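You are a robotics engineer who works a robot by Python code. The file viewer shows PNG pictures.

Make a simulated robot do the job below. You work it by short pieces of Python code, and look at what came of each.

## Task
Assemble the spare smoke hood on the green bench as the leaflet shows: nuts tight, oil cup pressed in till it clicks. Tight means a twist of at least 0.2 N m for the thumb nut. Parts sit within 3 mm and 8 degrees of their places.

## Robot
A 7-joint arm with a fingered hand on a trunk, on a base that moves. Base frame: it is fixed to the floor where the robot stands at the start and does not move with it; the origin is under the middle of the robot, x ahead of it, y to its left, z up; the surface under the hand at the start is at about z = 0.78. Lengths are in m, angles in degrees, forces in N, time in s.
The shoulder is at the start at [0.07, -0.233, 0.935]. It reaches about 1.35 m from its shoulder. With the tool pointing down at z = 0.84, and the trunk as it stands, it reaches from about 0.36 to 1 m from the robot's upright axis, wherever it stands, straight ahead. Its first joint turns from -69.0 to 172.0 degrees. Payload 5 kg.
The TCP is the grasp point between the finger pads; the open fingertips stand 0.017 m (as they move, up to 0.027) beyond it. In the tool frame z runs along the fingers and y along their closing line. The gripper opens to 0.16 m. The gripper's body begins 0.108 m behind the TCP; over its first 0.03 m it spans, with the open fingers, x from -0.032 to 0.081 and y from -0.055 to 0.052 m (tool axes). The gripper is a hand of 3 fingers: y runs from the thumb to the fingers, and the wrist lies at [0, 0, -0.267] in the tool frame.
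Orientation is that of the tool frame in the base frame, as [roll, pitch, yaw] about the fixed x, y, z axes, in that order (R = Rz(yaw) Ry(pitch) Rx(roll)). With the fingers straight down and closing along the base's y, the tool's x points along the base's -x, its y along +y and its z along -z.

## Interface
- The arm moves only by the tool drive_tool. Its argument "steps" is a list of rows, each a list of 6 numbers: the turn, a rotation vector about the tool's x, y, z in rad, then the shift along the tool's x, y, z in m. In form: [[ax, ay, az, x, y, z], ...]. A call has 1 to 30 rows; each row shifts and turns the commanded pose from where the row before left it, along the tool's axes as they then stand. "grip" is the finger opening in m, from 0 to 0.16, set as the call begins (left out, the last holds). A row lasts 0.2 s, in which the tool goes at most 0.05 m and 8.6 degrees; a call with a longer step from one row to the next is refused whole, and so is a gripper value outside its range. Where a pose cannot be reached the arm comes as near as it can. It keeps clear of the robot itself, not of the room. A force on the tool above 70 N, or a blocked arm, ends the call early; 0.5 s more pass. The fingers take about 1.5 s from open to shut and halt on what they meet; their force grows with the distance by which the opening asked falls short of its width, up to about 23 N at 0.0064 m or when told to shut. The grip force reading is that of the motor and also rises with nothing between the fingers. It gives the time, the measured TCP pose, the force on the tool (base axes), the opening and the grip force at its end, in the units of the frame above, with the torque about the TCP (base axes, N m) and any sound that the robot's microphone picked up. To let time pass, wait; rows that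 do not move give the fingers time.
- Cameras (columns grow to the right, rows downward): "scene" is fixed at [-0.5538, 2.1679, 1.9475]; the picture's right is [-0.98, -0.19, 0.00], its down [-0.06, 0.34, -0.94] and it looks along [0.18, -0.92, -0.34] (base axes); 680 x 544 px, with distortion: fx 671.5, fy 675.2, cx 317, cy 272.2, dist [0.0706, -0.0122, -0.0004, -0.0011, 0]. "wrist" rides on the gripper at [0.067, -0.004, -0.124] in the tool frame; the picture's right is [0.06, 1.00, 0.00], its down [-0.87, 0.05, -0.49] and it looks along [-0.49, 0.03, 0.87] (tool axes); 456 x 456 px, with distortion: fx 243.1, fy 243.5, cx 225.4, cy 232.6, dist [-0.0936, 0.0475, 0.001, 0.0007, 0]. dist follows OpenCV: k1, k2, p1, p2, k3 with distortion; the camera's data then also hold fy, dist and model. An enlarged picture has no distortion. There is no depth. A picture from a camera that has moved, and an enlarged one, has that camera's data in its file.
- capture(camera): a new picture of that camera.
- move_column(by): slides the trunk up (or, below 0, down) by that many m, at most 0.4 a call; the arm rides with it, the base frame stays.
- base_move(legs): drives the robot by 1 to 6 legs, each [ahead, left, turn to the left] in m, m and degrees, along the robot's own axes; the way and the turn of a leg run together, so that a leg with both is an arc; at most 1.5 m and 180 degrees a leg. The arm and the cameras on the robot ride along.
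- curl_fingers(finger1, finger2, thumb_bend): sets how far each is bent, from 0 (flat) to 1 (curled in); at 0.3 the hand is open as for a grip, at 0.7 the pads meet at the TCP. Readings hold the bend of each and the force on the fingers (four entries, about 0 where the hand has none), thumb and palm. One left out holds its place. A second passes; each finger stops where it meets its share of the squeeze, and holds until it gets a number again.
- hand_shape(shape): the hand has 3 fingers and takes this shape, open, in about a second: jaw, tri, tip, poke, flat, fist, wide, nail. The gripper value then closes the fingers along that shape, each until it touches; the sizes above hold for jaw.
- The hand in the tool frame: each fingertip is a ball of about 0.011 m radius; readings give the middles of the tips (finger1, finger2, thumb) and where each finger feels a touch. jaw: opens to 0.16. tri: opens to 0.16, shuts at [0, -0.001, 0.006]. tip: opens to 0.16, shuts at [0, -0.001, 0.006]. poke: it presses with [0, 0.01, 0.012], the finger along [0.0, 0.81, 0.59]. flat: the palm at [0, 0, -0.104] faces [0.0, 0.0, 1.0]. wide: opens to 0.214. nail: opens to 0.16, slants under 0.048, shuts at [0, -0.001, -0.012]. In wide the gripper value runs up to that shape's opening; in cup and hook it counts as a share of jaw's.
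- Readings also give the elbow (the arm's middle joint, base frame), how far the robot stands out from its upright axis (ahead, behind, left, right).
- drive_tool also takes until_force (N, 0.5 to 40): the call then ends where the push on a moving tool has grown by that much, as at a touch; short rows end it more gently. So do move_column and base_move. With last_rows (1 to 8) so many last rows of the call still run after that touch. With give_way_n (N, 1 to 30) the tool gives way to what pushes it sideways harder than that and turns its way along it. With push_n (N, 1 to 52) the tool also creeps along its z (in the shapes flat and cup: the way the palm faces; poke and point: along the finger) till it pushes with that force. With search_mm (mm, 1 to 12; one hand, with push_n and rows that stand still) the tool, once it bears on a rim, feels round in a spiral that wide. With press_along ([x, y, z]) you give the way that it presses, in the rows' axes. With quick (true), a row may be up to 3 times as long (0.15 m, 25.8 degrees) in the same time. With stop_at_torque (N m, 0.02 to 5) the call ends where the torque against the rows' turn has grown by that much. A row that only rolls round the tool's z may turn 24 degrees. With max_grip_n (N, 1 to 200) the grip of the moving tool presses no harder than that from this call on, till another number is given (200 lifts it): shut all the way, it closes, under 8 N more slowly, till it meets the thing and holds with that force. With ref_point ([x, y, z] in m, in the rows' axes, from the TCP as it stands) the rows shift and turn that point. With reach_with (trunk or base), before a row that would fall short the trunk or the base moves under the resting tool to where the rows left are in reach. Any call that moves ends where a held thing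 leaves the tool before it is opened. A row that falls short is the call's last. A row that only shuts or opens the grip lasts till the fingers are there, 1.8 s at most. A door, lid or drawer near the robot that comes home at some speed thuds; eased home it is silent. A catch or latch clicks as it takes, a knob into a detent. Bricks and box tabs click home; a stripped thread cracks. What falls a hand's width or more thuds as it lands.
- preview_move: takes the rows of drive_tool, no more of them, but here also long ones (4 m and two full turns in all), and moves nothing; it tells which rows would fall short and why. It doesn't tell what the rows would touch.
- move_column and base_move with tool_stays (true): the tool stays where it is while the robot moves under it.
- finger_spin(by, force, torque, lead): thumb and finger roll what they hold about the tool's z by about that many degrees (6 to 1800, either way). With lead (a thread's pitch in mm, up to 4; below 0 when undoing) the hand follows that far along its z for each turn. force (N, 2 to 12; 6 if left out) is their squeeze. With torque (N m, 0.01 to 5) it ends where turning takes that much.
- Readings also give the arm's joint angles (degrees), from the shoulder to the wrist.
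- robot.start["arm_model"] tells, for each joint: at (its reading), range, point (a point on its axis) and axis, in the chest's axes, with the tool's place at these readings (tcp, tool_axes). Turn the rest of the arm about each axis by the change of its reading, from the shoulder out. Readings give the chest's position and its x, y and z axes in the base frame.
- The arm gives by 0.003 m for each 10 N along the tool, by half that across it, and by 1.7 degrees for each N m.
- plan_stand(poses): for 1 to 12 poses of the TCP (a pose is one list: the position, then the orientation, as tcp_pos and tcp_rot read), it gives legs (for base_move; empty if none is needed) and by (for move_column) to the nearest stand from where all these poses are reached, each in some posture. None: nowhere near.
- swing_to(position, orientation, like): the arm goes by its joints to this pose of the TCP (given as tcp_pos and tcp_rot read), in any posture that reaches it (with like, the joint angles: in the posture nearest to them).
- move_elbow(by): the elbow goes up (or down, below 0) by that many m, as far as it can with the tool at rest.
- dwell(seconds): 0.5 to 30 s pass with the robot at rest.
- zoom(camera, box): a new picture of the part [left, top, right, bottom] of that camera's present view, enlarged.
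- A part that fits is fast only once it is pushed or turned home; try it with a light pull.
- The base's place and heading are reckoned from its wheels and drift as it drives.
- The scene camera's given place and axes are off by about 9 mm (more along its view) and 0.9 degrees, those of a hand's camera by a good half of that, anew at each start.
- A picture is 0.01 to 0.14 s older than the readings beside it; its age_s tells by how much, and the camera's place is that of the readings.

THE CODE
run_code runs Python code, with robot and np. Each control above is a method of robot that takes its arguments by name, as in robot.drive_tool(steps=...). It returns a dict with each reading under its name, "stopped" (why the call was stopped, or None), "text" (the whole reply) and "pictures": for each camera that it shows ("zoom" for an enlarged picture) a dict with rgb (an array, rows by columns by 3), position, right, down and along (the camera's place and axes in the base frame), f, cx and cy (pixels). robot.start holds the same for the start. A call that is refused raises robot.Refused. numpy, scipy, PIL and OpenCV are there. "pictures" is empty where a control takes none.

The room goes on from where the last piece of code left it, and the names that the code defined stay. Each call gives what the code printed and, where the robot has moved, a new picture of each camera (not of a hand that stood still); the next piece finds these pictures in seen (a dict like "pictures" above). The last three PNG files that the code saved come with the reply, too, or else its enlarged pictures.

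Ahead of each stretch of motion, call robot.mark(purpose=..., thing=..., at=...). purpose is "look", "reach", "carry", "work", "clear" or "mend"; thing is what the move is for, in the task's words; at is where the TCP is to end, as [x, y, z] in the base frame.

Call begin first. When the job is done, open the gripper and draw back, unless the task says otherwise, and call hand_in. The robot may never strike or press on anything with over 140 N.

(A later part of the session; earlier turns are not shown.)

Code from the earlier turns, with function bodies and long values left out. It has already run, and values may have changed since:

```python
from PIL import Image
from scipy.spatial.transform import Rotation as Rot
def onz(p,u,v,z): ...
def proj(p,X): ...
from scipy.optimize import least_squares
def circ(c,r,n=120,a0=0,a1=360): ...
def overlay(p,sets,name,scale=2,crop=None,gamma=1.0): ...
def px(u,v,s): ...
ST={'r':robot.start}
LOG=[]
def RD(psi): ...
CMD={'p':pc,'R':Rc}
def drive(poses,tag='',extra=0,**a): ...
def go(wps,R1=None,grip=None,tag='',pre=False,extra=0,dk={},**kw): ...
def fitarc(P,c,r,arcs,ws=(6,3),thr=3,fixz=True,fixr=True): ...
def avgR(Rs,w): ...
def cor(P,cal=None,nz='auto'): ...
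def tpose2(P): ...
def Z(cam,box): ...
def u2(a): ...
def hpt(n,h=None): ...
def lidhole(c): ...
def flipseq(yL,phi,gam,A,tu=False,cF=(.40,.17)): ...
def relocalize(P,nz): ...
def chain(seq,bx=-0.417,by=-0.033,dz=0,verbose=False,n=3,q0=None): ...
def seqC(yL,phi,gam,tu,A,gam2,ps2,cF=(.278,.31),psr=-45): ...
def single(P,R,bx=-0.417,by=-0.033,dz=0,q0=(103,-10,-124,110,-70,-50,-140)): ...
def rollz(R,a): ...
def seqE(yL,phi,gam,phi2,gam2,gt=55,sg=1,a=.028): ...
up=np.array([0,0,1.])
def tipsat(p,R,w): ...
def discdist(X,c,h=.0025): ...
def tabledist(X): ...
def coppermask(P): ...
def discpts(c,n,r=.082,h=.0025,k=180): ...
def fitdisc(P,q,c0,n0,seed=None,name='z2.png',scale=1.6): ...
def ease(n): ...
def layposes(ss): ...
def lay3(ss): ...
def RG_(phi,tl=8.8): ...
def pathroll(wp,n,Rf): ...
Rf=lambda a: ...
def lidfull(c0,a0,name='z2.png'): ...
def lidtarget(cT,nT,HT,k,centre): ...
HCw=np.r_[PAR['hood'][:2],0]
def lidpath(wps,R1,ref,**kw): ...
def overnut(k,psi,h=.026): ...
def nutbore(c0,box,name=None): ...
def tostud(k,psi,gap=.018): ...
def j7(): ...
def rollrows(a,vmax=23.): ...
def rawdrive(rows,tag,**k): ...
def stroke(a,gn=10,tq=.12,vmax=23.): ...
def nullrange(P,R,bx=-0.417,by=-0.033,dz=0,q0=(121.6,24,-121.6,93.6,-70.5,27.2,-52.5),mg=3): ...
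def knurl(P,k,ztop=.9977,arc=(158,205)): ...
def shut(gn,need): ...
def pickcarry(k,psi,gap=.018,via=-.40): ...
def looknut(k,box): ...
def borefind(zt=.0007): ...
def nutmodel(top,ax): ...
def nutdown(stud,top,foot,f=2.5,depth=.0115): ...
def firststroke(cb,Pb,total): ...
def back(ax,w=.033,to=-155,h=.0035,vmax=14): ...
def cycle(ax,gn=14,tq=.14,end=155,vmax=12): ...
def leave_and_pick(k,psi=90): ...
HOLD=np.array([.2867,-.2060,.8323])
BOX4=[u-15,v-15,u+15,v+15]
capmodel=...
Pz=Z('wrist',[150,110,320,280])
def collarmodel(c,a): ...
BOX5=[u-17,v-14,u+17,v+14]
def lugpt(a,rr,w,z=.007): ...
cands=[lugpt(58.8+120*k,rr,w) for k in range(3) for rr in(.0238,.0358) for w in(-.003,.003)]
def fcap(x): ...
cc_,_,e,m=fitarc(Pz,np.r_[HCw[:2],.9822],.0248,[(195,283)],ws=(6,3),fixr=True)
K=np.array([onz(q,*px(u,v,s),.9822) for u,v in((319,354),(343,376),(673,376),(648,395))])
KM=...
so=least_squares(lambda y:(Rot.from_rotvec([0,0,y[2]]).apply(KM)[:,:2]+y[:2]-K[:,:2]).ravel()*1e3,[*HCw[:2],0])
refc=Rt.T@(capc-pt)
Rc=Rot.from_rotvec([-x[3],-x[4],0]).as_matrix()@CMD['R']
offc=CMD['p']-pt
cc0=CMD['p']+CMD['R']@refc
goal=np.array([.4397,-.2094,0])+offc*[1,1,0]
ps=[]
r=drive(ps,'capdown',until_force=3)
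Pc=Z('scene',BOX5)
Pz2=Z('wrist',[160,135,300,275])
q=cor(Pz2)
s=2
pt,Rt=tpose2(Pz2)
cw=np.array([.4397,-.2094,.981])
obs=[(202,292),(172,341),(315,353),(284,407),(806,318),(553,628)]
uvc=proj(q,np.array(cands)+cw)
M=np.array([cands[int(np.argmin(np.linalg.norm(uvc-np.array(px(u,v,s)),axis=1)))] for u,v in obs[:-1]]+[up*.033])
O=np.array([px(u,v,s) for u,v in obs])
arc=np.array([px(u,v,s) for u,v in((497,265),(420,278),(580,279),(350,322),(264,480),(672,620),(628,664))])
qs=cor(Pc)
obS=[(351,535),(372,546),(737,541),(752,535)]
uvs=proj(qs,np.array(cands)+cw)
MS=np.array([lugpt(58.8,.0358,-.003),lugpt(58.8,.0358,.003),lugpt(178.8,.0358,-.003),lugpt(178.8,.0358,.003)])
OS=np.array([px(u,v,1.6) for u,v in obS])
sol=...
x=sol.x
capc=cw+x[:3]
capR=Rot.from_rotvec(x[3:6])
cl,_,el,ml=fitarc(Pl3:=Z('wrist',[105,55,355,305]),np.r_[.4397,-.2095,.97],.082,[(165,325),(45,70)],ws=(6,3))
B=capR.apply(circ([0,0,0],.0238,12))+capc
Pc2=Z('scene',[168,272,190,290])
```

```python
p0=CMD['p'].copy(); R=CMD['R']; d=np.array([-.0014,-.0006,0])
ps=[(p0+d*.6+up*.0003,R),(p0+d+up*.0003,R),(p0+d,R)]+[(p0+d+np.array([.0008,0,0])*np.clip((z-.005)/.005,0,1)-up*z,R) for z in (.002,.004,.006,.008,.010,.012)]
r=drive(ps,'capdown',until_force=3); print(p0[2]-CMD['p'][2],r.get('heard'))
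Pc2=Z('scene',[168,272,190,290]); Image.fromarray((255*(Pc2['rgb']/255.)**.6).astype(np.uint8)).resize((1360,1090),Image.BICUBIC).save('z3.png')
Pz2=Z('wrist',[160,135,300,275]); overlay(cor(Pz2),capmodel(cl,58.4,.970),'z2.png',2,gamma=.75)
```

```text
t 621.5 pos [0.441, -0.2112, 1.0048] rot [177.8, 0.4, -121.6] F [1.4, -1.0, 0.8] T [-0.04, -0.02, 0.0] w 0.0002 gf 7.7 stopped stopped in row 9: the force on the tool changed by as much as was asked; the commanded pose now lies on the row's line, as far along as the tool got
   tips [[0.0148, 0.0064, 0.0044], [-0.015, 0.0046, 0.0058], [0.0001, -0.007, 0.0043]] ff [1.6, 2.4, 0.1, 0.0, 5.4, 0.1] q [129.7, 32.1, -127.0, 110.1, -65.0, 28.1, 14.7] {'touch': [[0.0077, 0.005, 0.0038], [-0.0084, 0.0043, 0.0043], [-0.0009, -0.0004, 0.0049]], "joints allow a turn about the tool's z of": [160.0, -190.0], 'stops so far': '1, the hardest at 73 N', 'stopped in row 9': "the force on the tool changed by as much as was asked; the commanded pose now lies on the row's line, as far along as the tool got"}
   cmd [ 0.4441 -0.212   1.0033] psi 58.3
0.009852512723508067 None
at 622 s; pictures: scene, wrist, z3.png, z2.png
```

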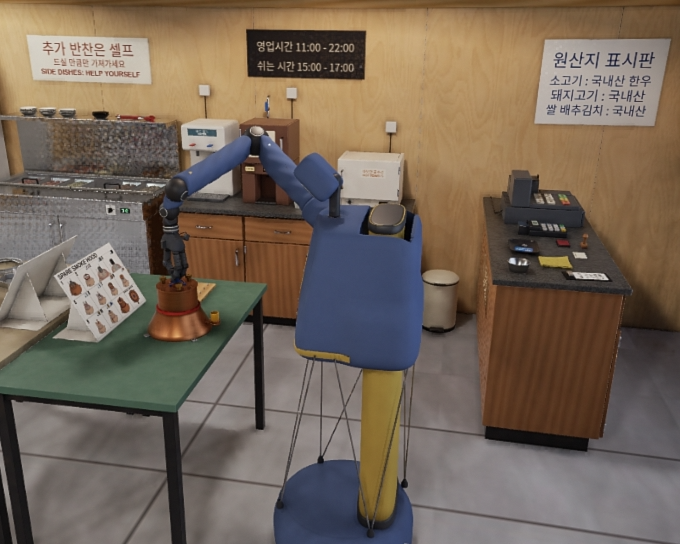

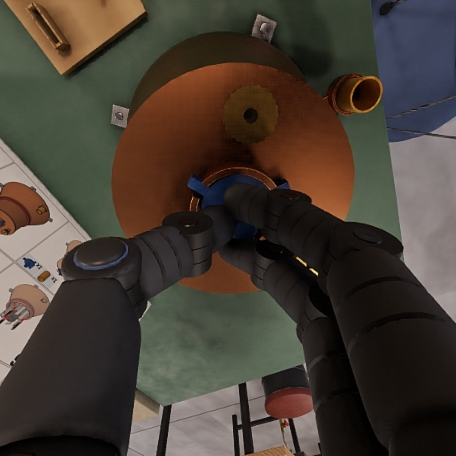

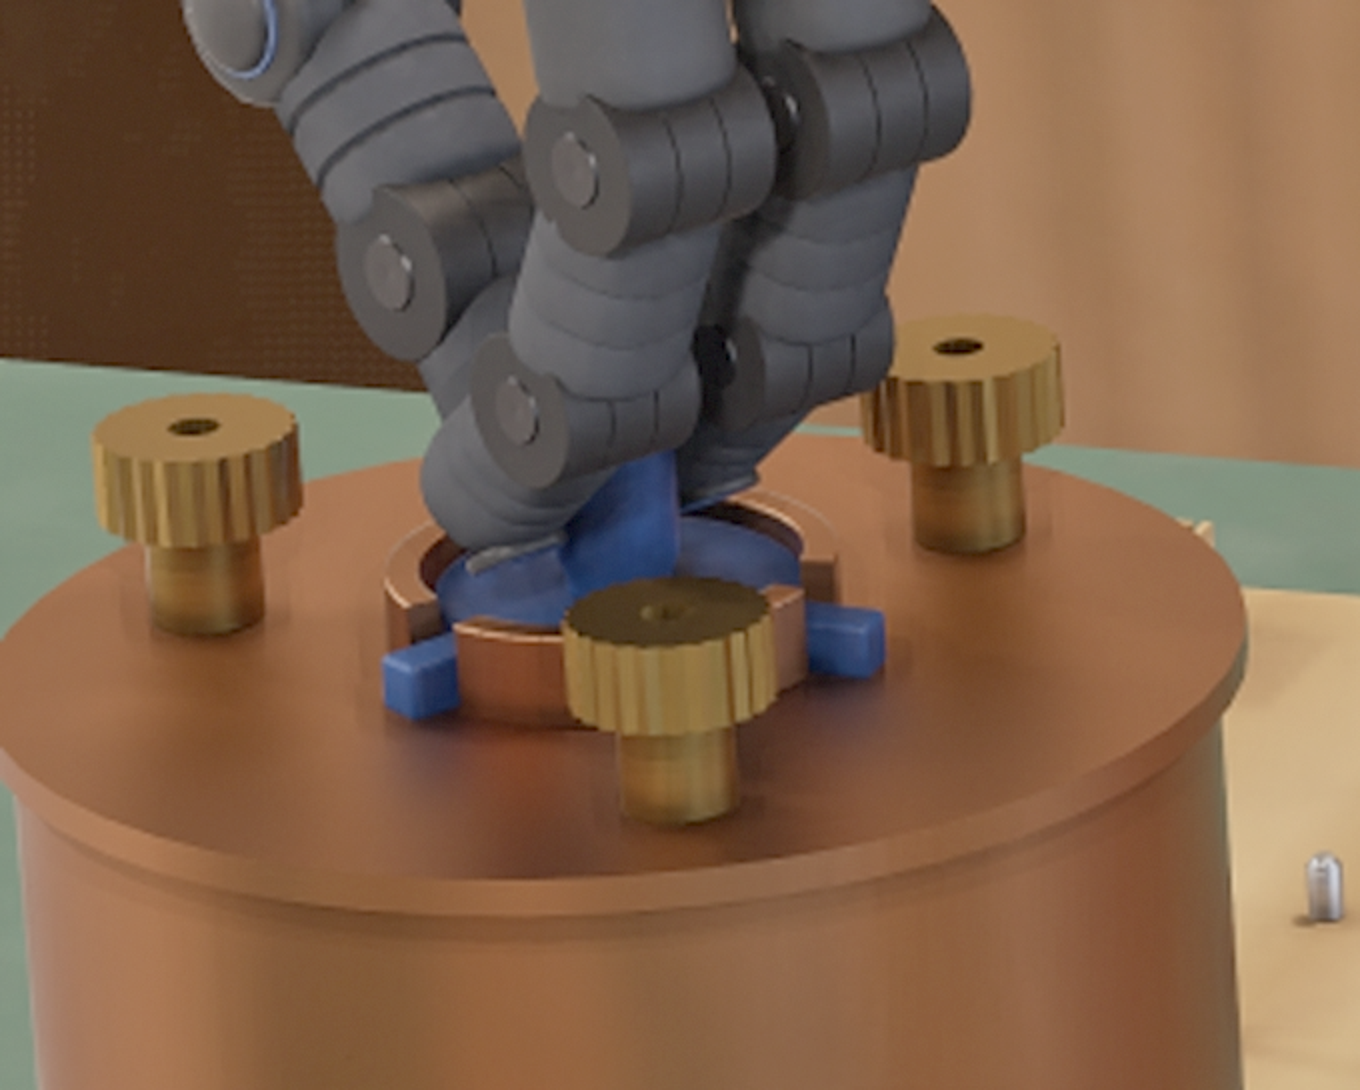

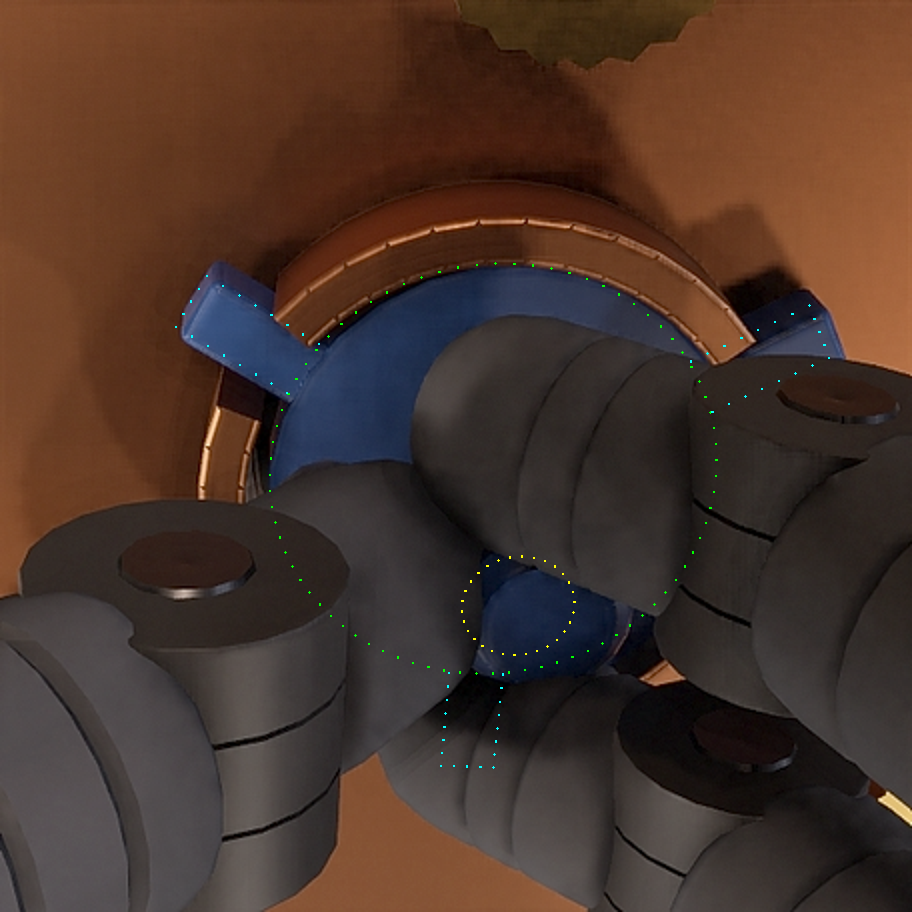

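```python
p0=CMD['p'].copy(); R=CMD['R']
robot.mark(purpose='clear',thing='blue cap',at=[0.44,-0.21,1.05])
ps=[(p0,R),(p0+up*.0005,R),(p0+up*.001,R),(p0+up*.003,R),(p0+up*.01,R),(p0+up*.022,R),(p0+up*.036,R),(p0+up*.046,R)]
r=drive(ps,'release',grip=0.024); print(r.get('heard'))
Pc2=Z('scene',[168,272,190,290]); overlay(cor(Pc2),capmodel(HCw,58.4,.970),'z3.png',2,gamma=.6)
Pz2=Z('wrist',[165,115,295,245]); cl,_,el,ml=fitarc(Pl3:=Z('wrist',[115,60,345,290]),np.r_[.4397,-.2095,.97],.082,[(165,325),(45,70)],ws=(6,3)); print(cl)
overlay(cor(Pz2),capmodel(cl,58.4,.970),'z2.png',2,gamma=.75)
```

```text
t 624.2 pos [0.4416, -0.2114, 1.049] rot [177.6, 0.4, -121.6] F [0.4, 1.6, -0.3] T [-0.01, -0.01, 0.04] w 0.025 gf 0.1 stopped None
   tips [[0.0157, 0.0229, 0.0058], [-0.0143, 0.0232, 0.0059], [-0.0001, -0.0238, 0.0055]] ff [0.1, 0.1, 0.0, 0.1, 0.1, 0.1] q [132.5, 32.1, -125.6, 108.8, -67.7, 31.7, 13.2] {"joints allow a turn about the tool's z of": [160.0, -190.0], 'stops so far': '1, the hardest at 73 N'}
   cmd [ 0.4441 -0.212   1.0493] psi 58.3
None
[ 0.43897004 -0.20915007  0.97000001]
at 624 s; pictures: scene, wrist, z3.png, z2.png
```

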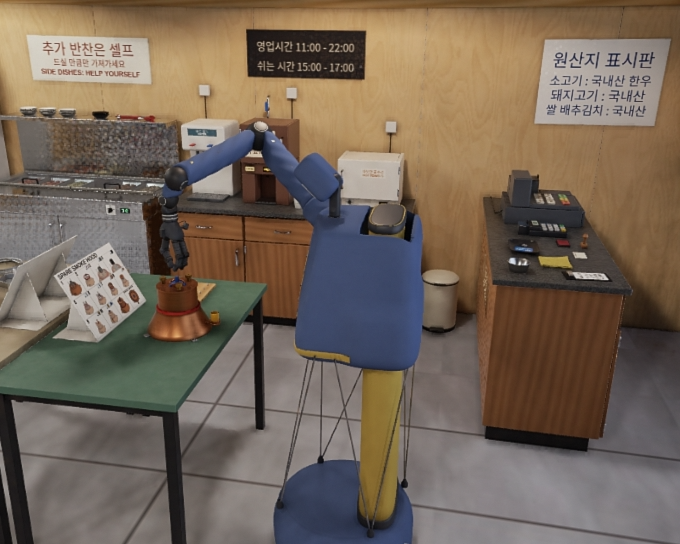

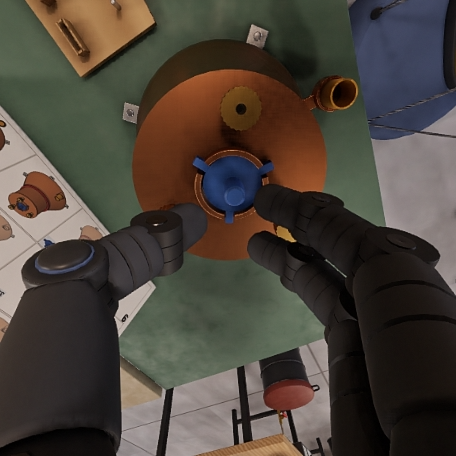

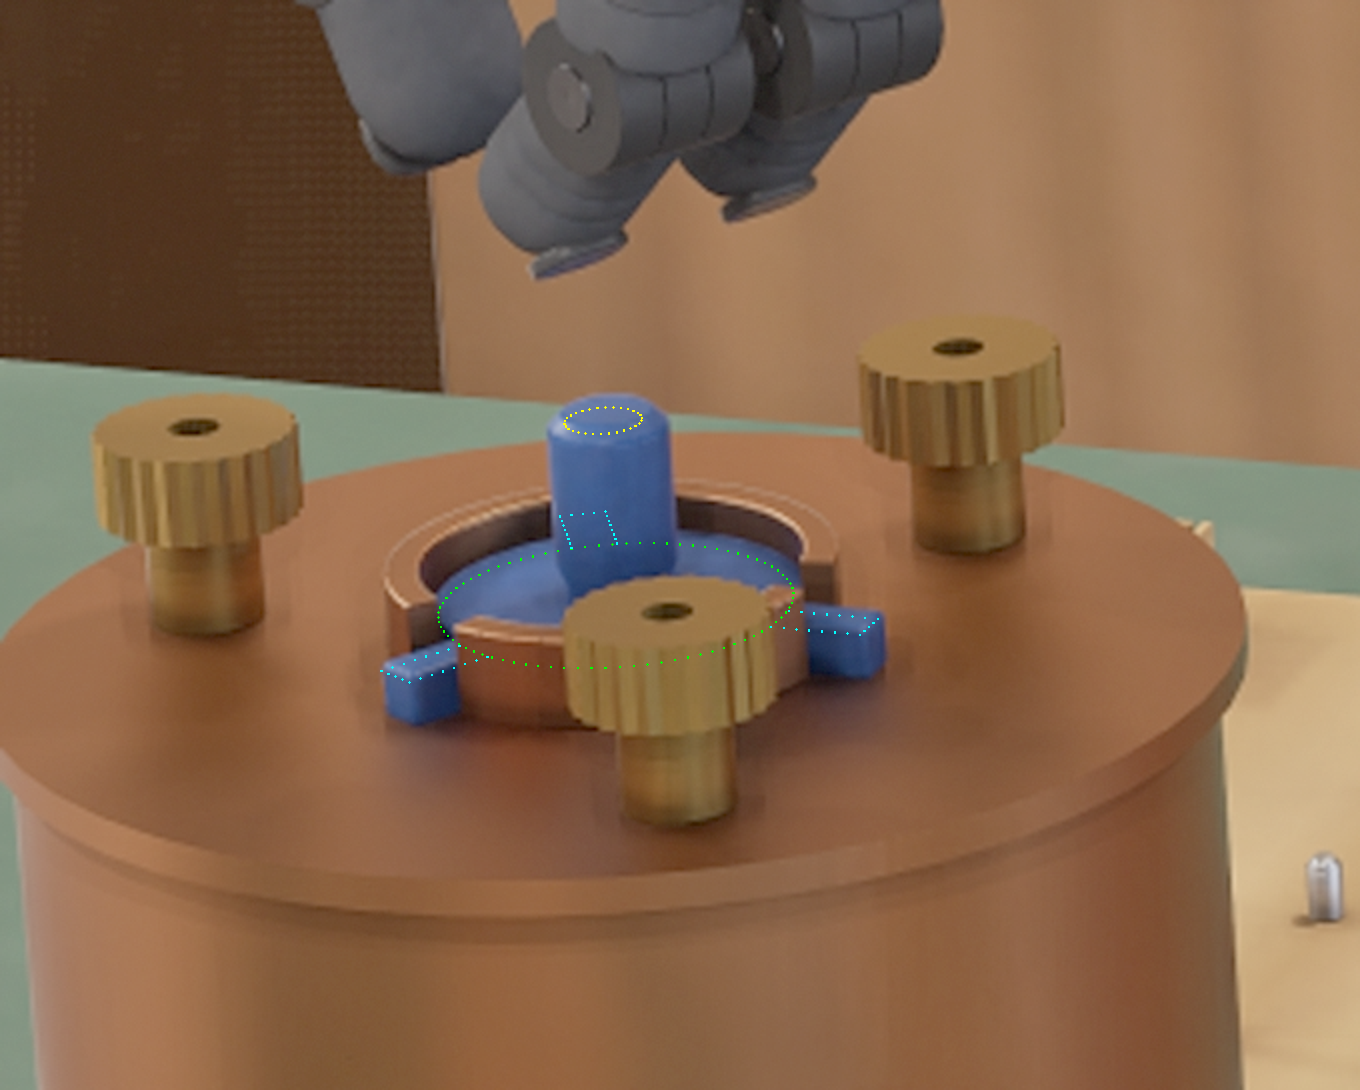

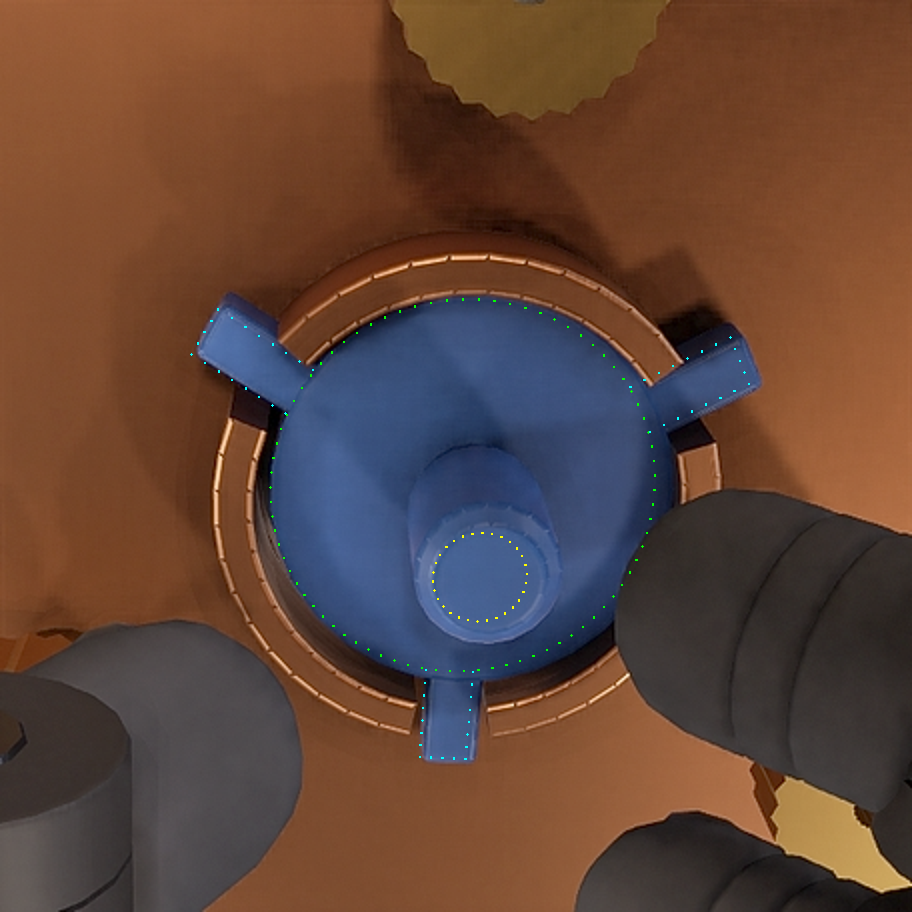

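```python
robot.mark(purpose='clear',thing='smoke hood',at=[0.30,-0.21,1.16])
r=go([CMD['p']+up*.07,[.31,-.21,1.16]],RD(58.3),grip=0.12,vmax=.035,acc=.01,blend=.06)
Pf=Z('scene',[135,255,235,350]); Image.fromarray((255*(Pf['rgb']/255.)**.8).astype(np.uint8)).resize((1190,954),Image.BICUBIC).save('z3.png')
Pg=Z('scene',[45,235,150,350]); Image.fromarray(Pg['rgb']).resize((1190,954),Image.BICUBIC).save('h0.png')
Pw=robot.capture(camera='wrist')['pictures']['wrist']; Image.fromarray((255*(Pw['rgb']/255.)**.8).astype(np.uint8)).resize((912,912),Image.BICUBIC).save('z2.png')
```

```text
t 626.3 pos [0.3057, -0.2103, 1.1597] rot [179.9, 0.3, -121.5] F [0.7, 0.2, -0.6] T [0.0, -0.02, 0.01] w 0.1189 gf 0.1 stopped None
   tips [[0.0142, 0.0696, 0.0074], [-0.0151, 0.0706, 0.0076], [0.0, -0.0719, 0.0051]] ff [0.0, 0.0, 0.1, 0.0, 0.1, 0.0] q [145.3, 37.3, -118.9, 123.5, -72.8, 39.2, 22.7] {"joints allow a turn about the tool's z of": [150.0, -200.0], 'stops so far': '1, the hardest at 73 N'}
   cmd [ 0.31 -0.21  1.16] psi 58.3
at 626 s; pictures: scene, wrist, z3.png, h0.png, z2.png
```

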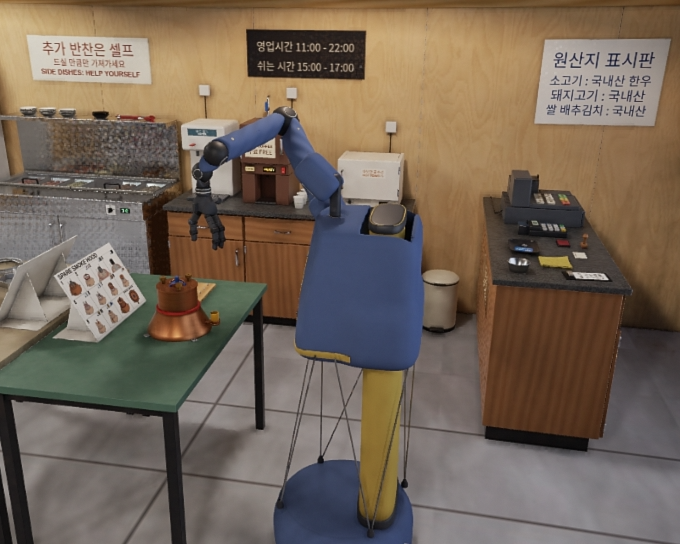

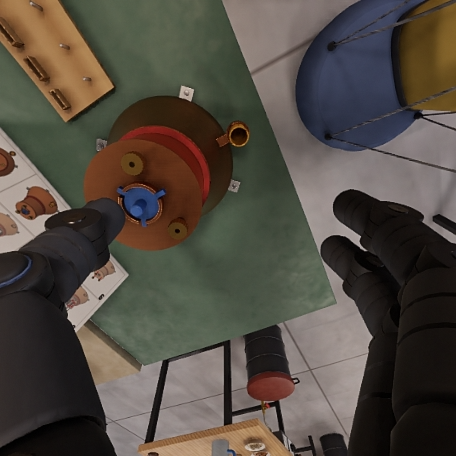

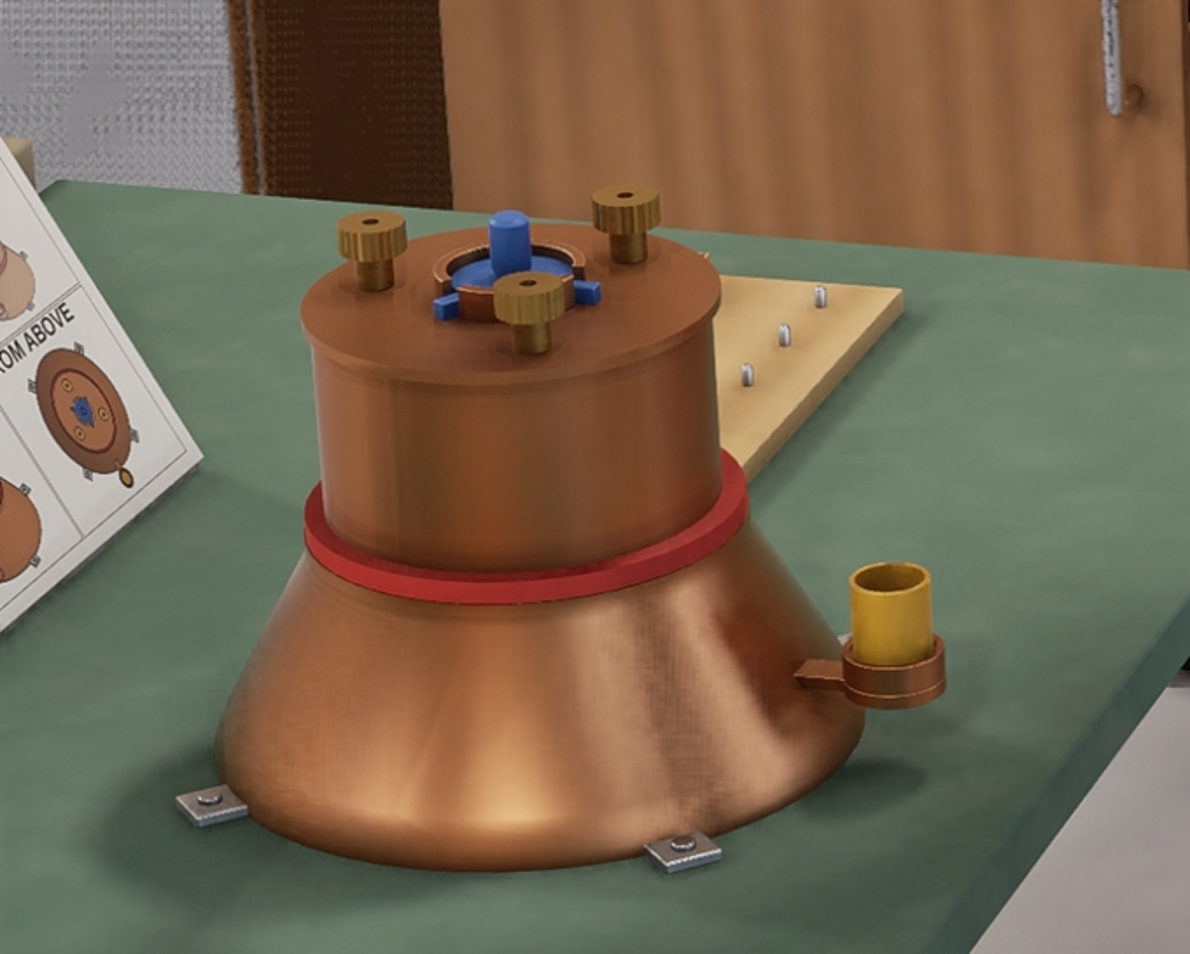

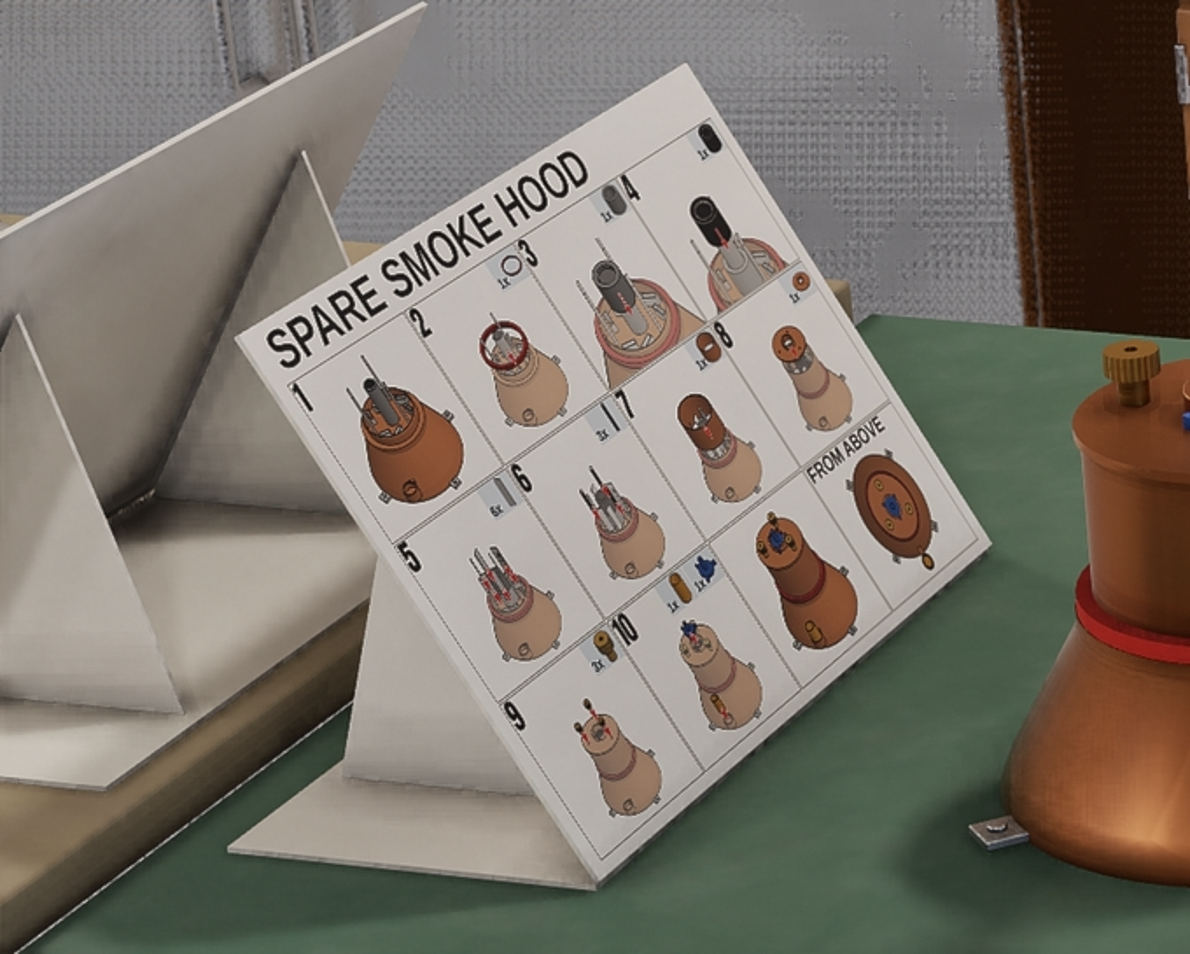

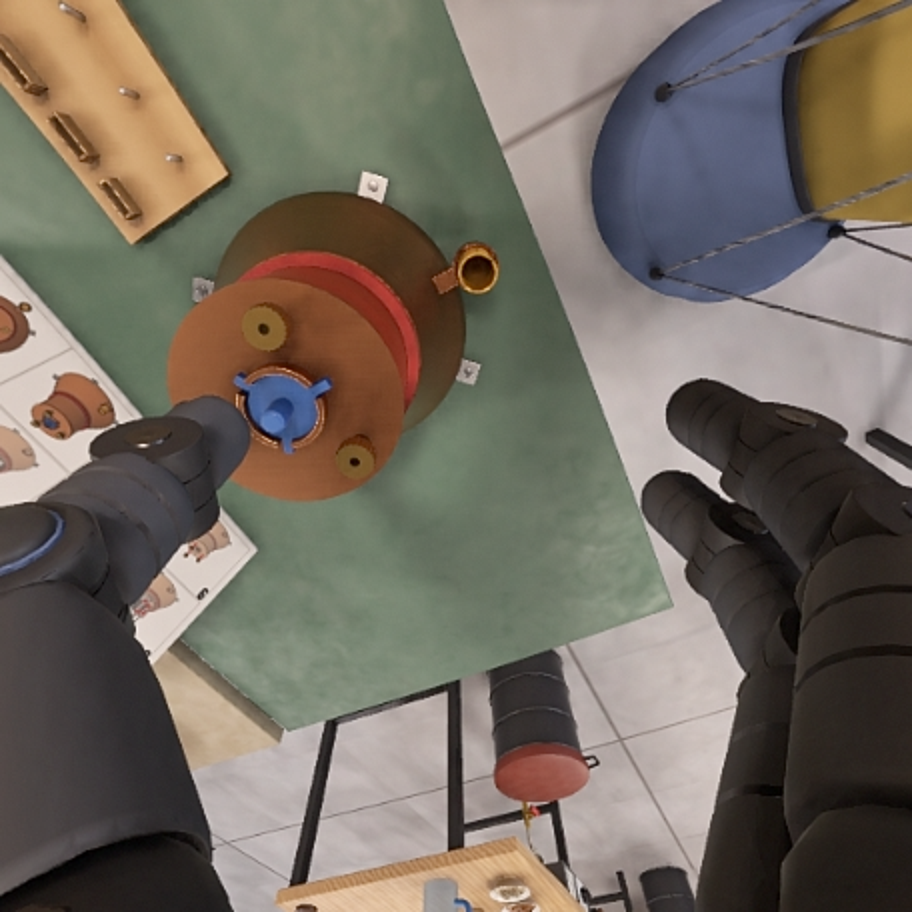

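```python
Pc=Z('scene',BOX4); q=cor(Pc)
overlay(q,[circ(HOLD,.02,60),circ(HOLD+up*.030,.016,60)],'z3.png',1.5,gamma=.7)
Pc2=Z('scene',[164,270,194,294]); overlay(cor(Pc2),[np.concatenate([circ(np.r_[hpt(k)[:2],z],r_,40) for z,r_ in((.9977,.0034),(.9700,.0073))]) for k in('s0','s120','s240')],'z2.png',1.8,gamma=.7)
print([(t,x['time_s'],x['heard']) for t,x in LOG if 'heard' in x], ST['r'].get('stops so far'))
```

```text
[('', 245.8, 'thud'), ('cupdown', 602.5, 'snap')] 1, the hardest at 73 N
at 626 s; pictures: z3.png, z2.png
```

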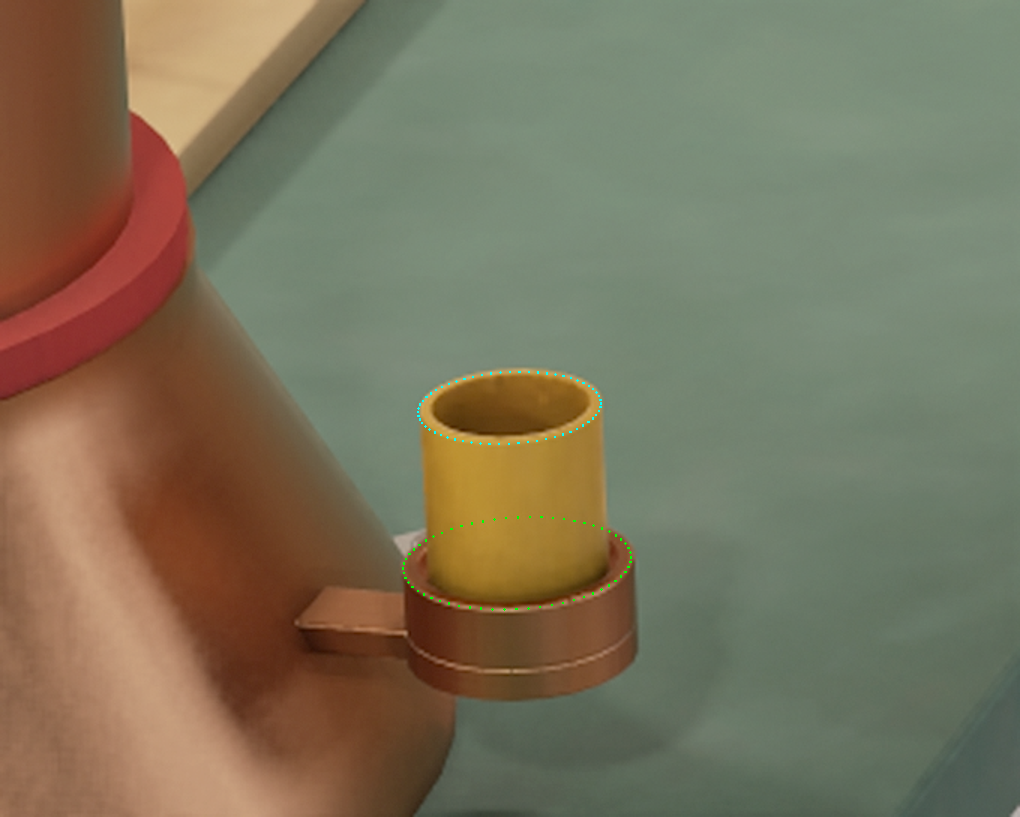

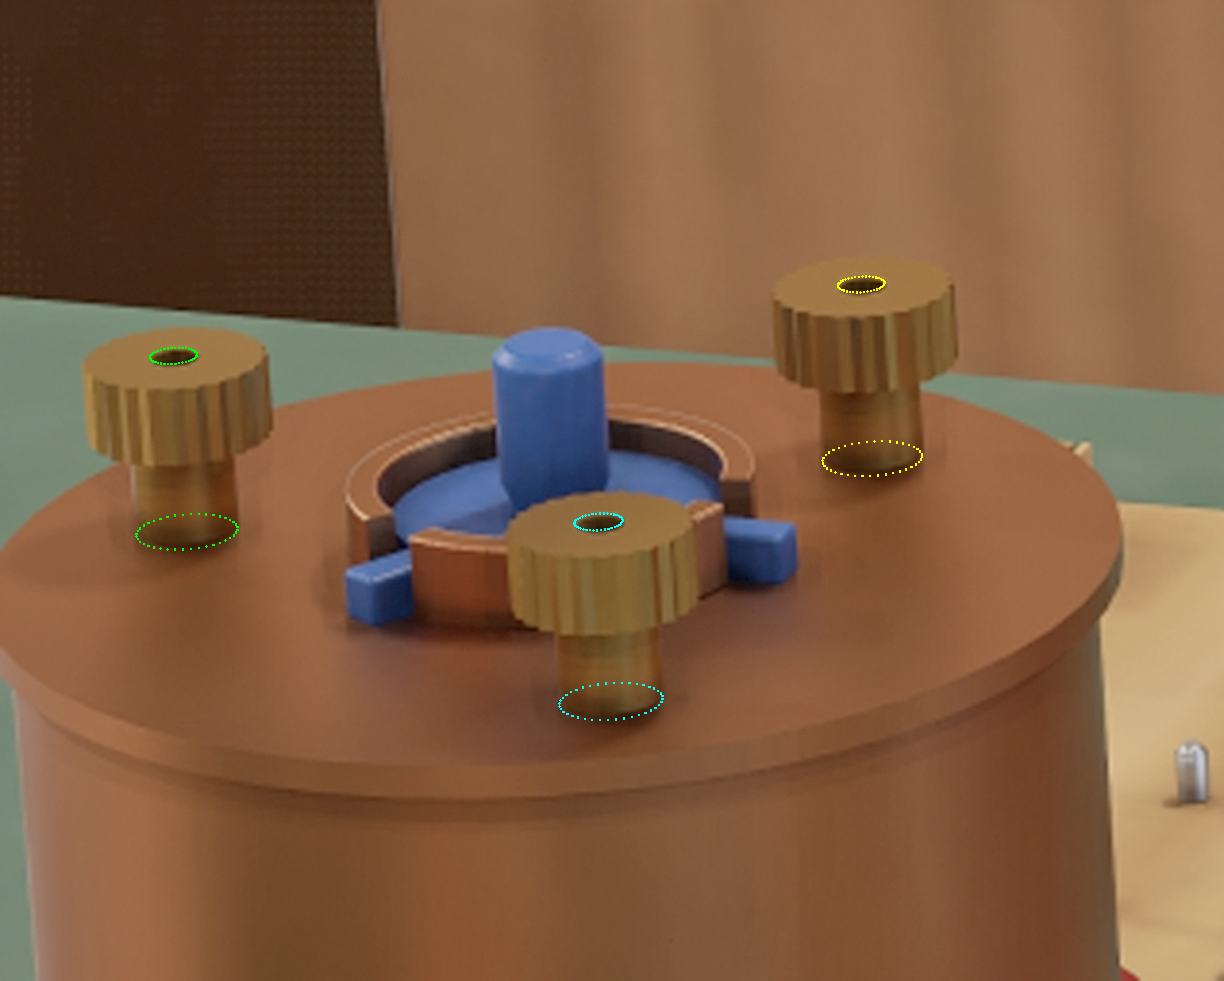

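Request:
hand_in()

```text
Handed in.
```

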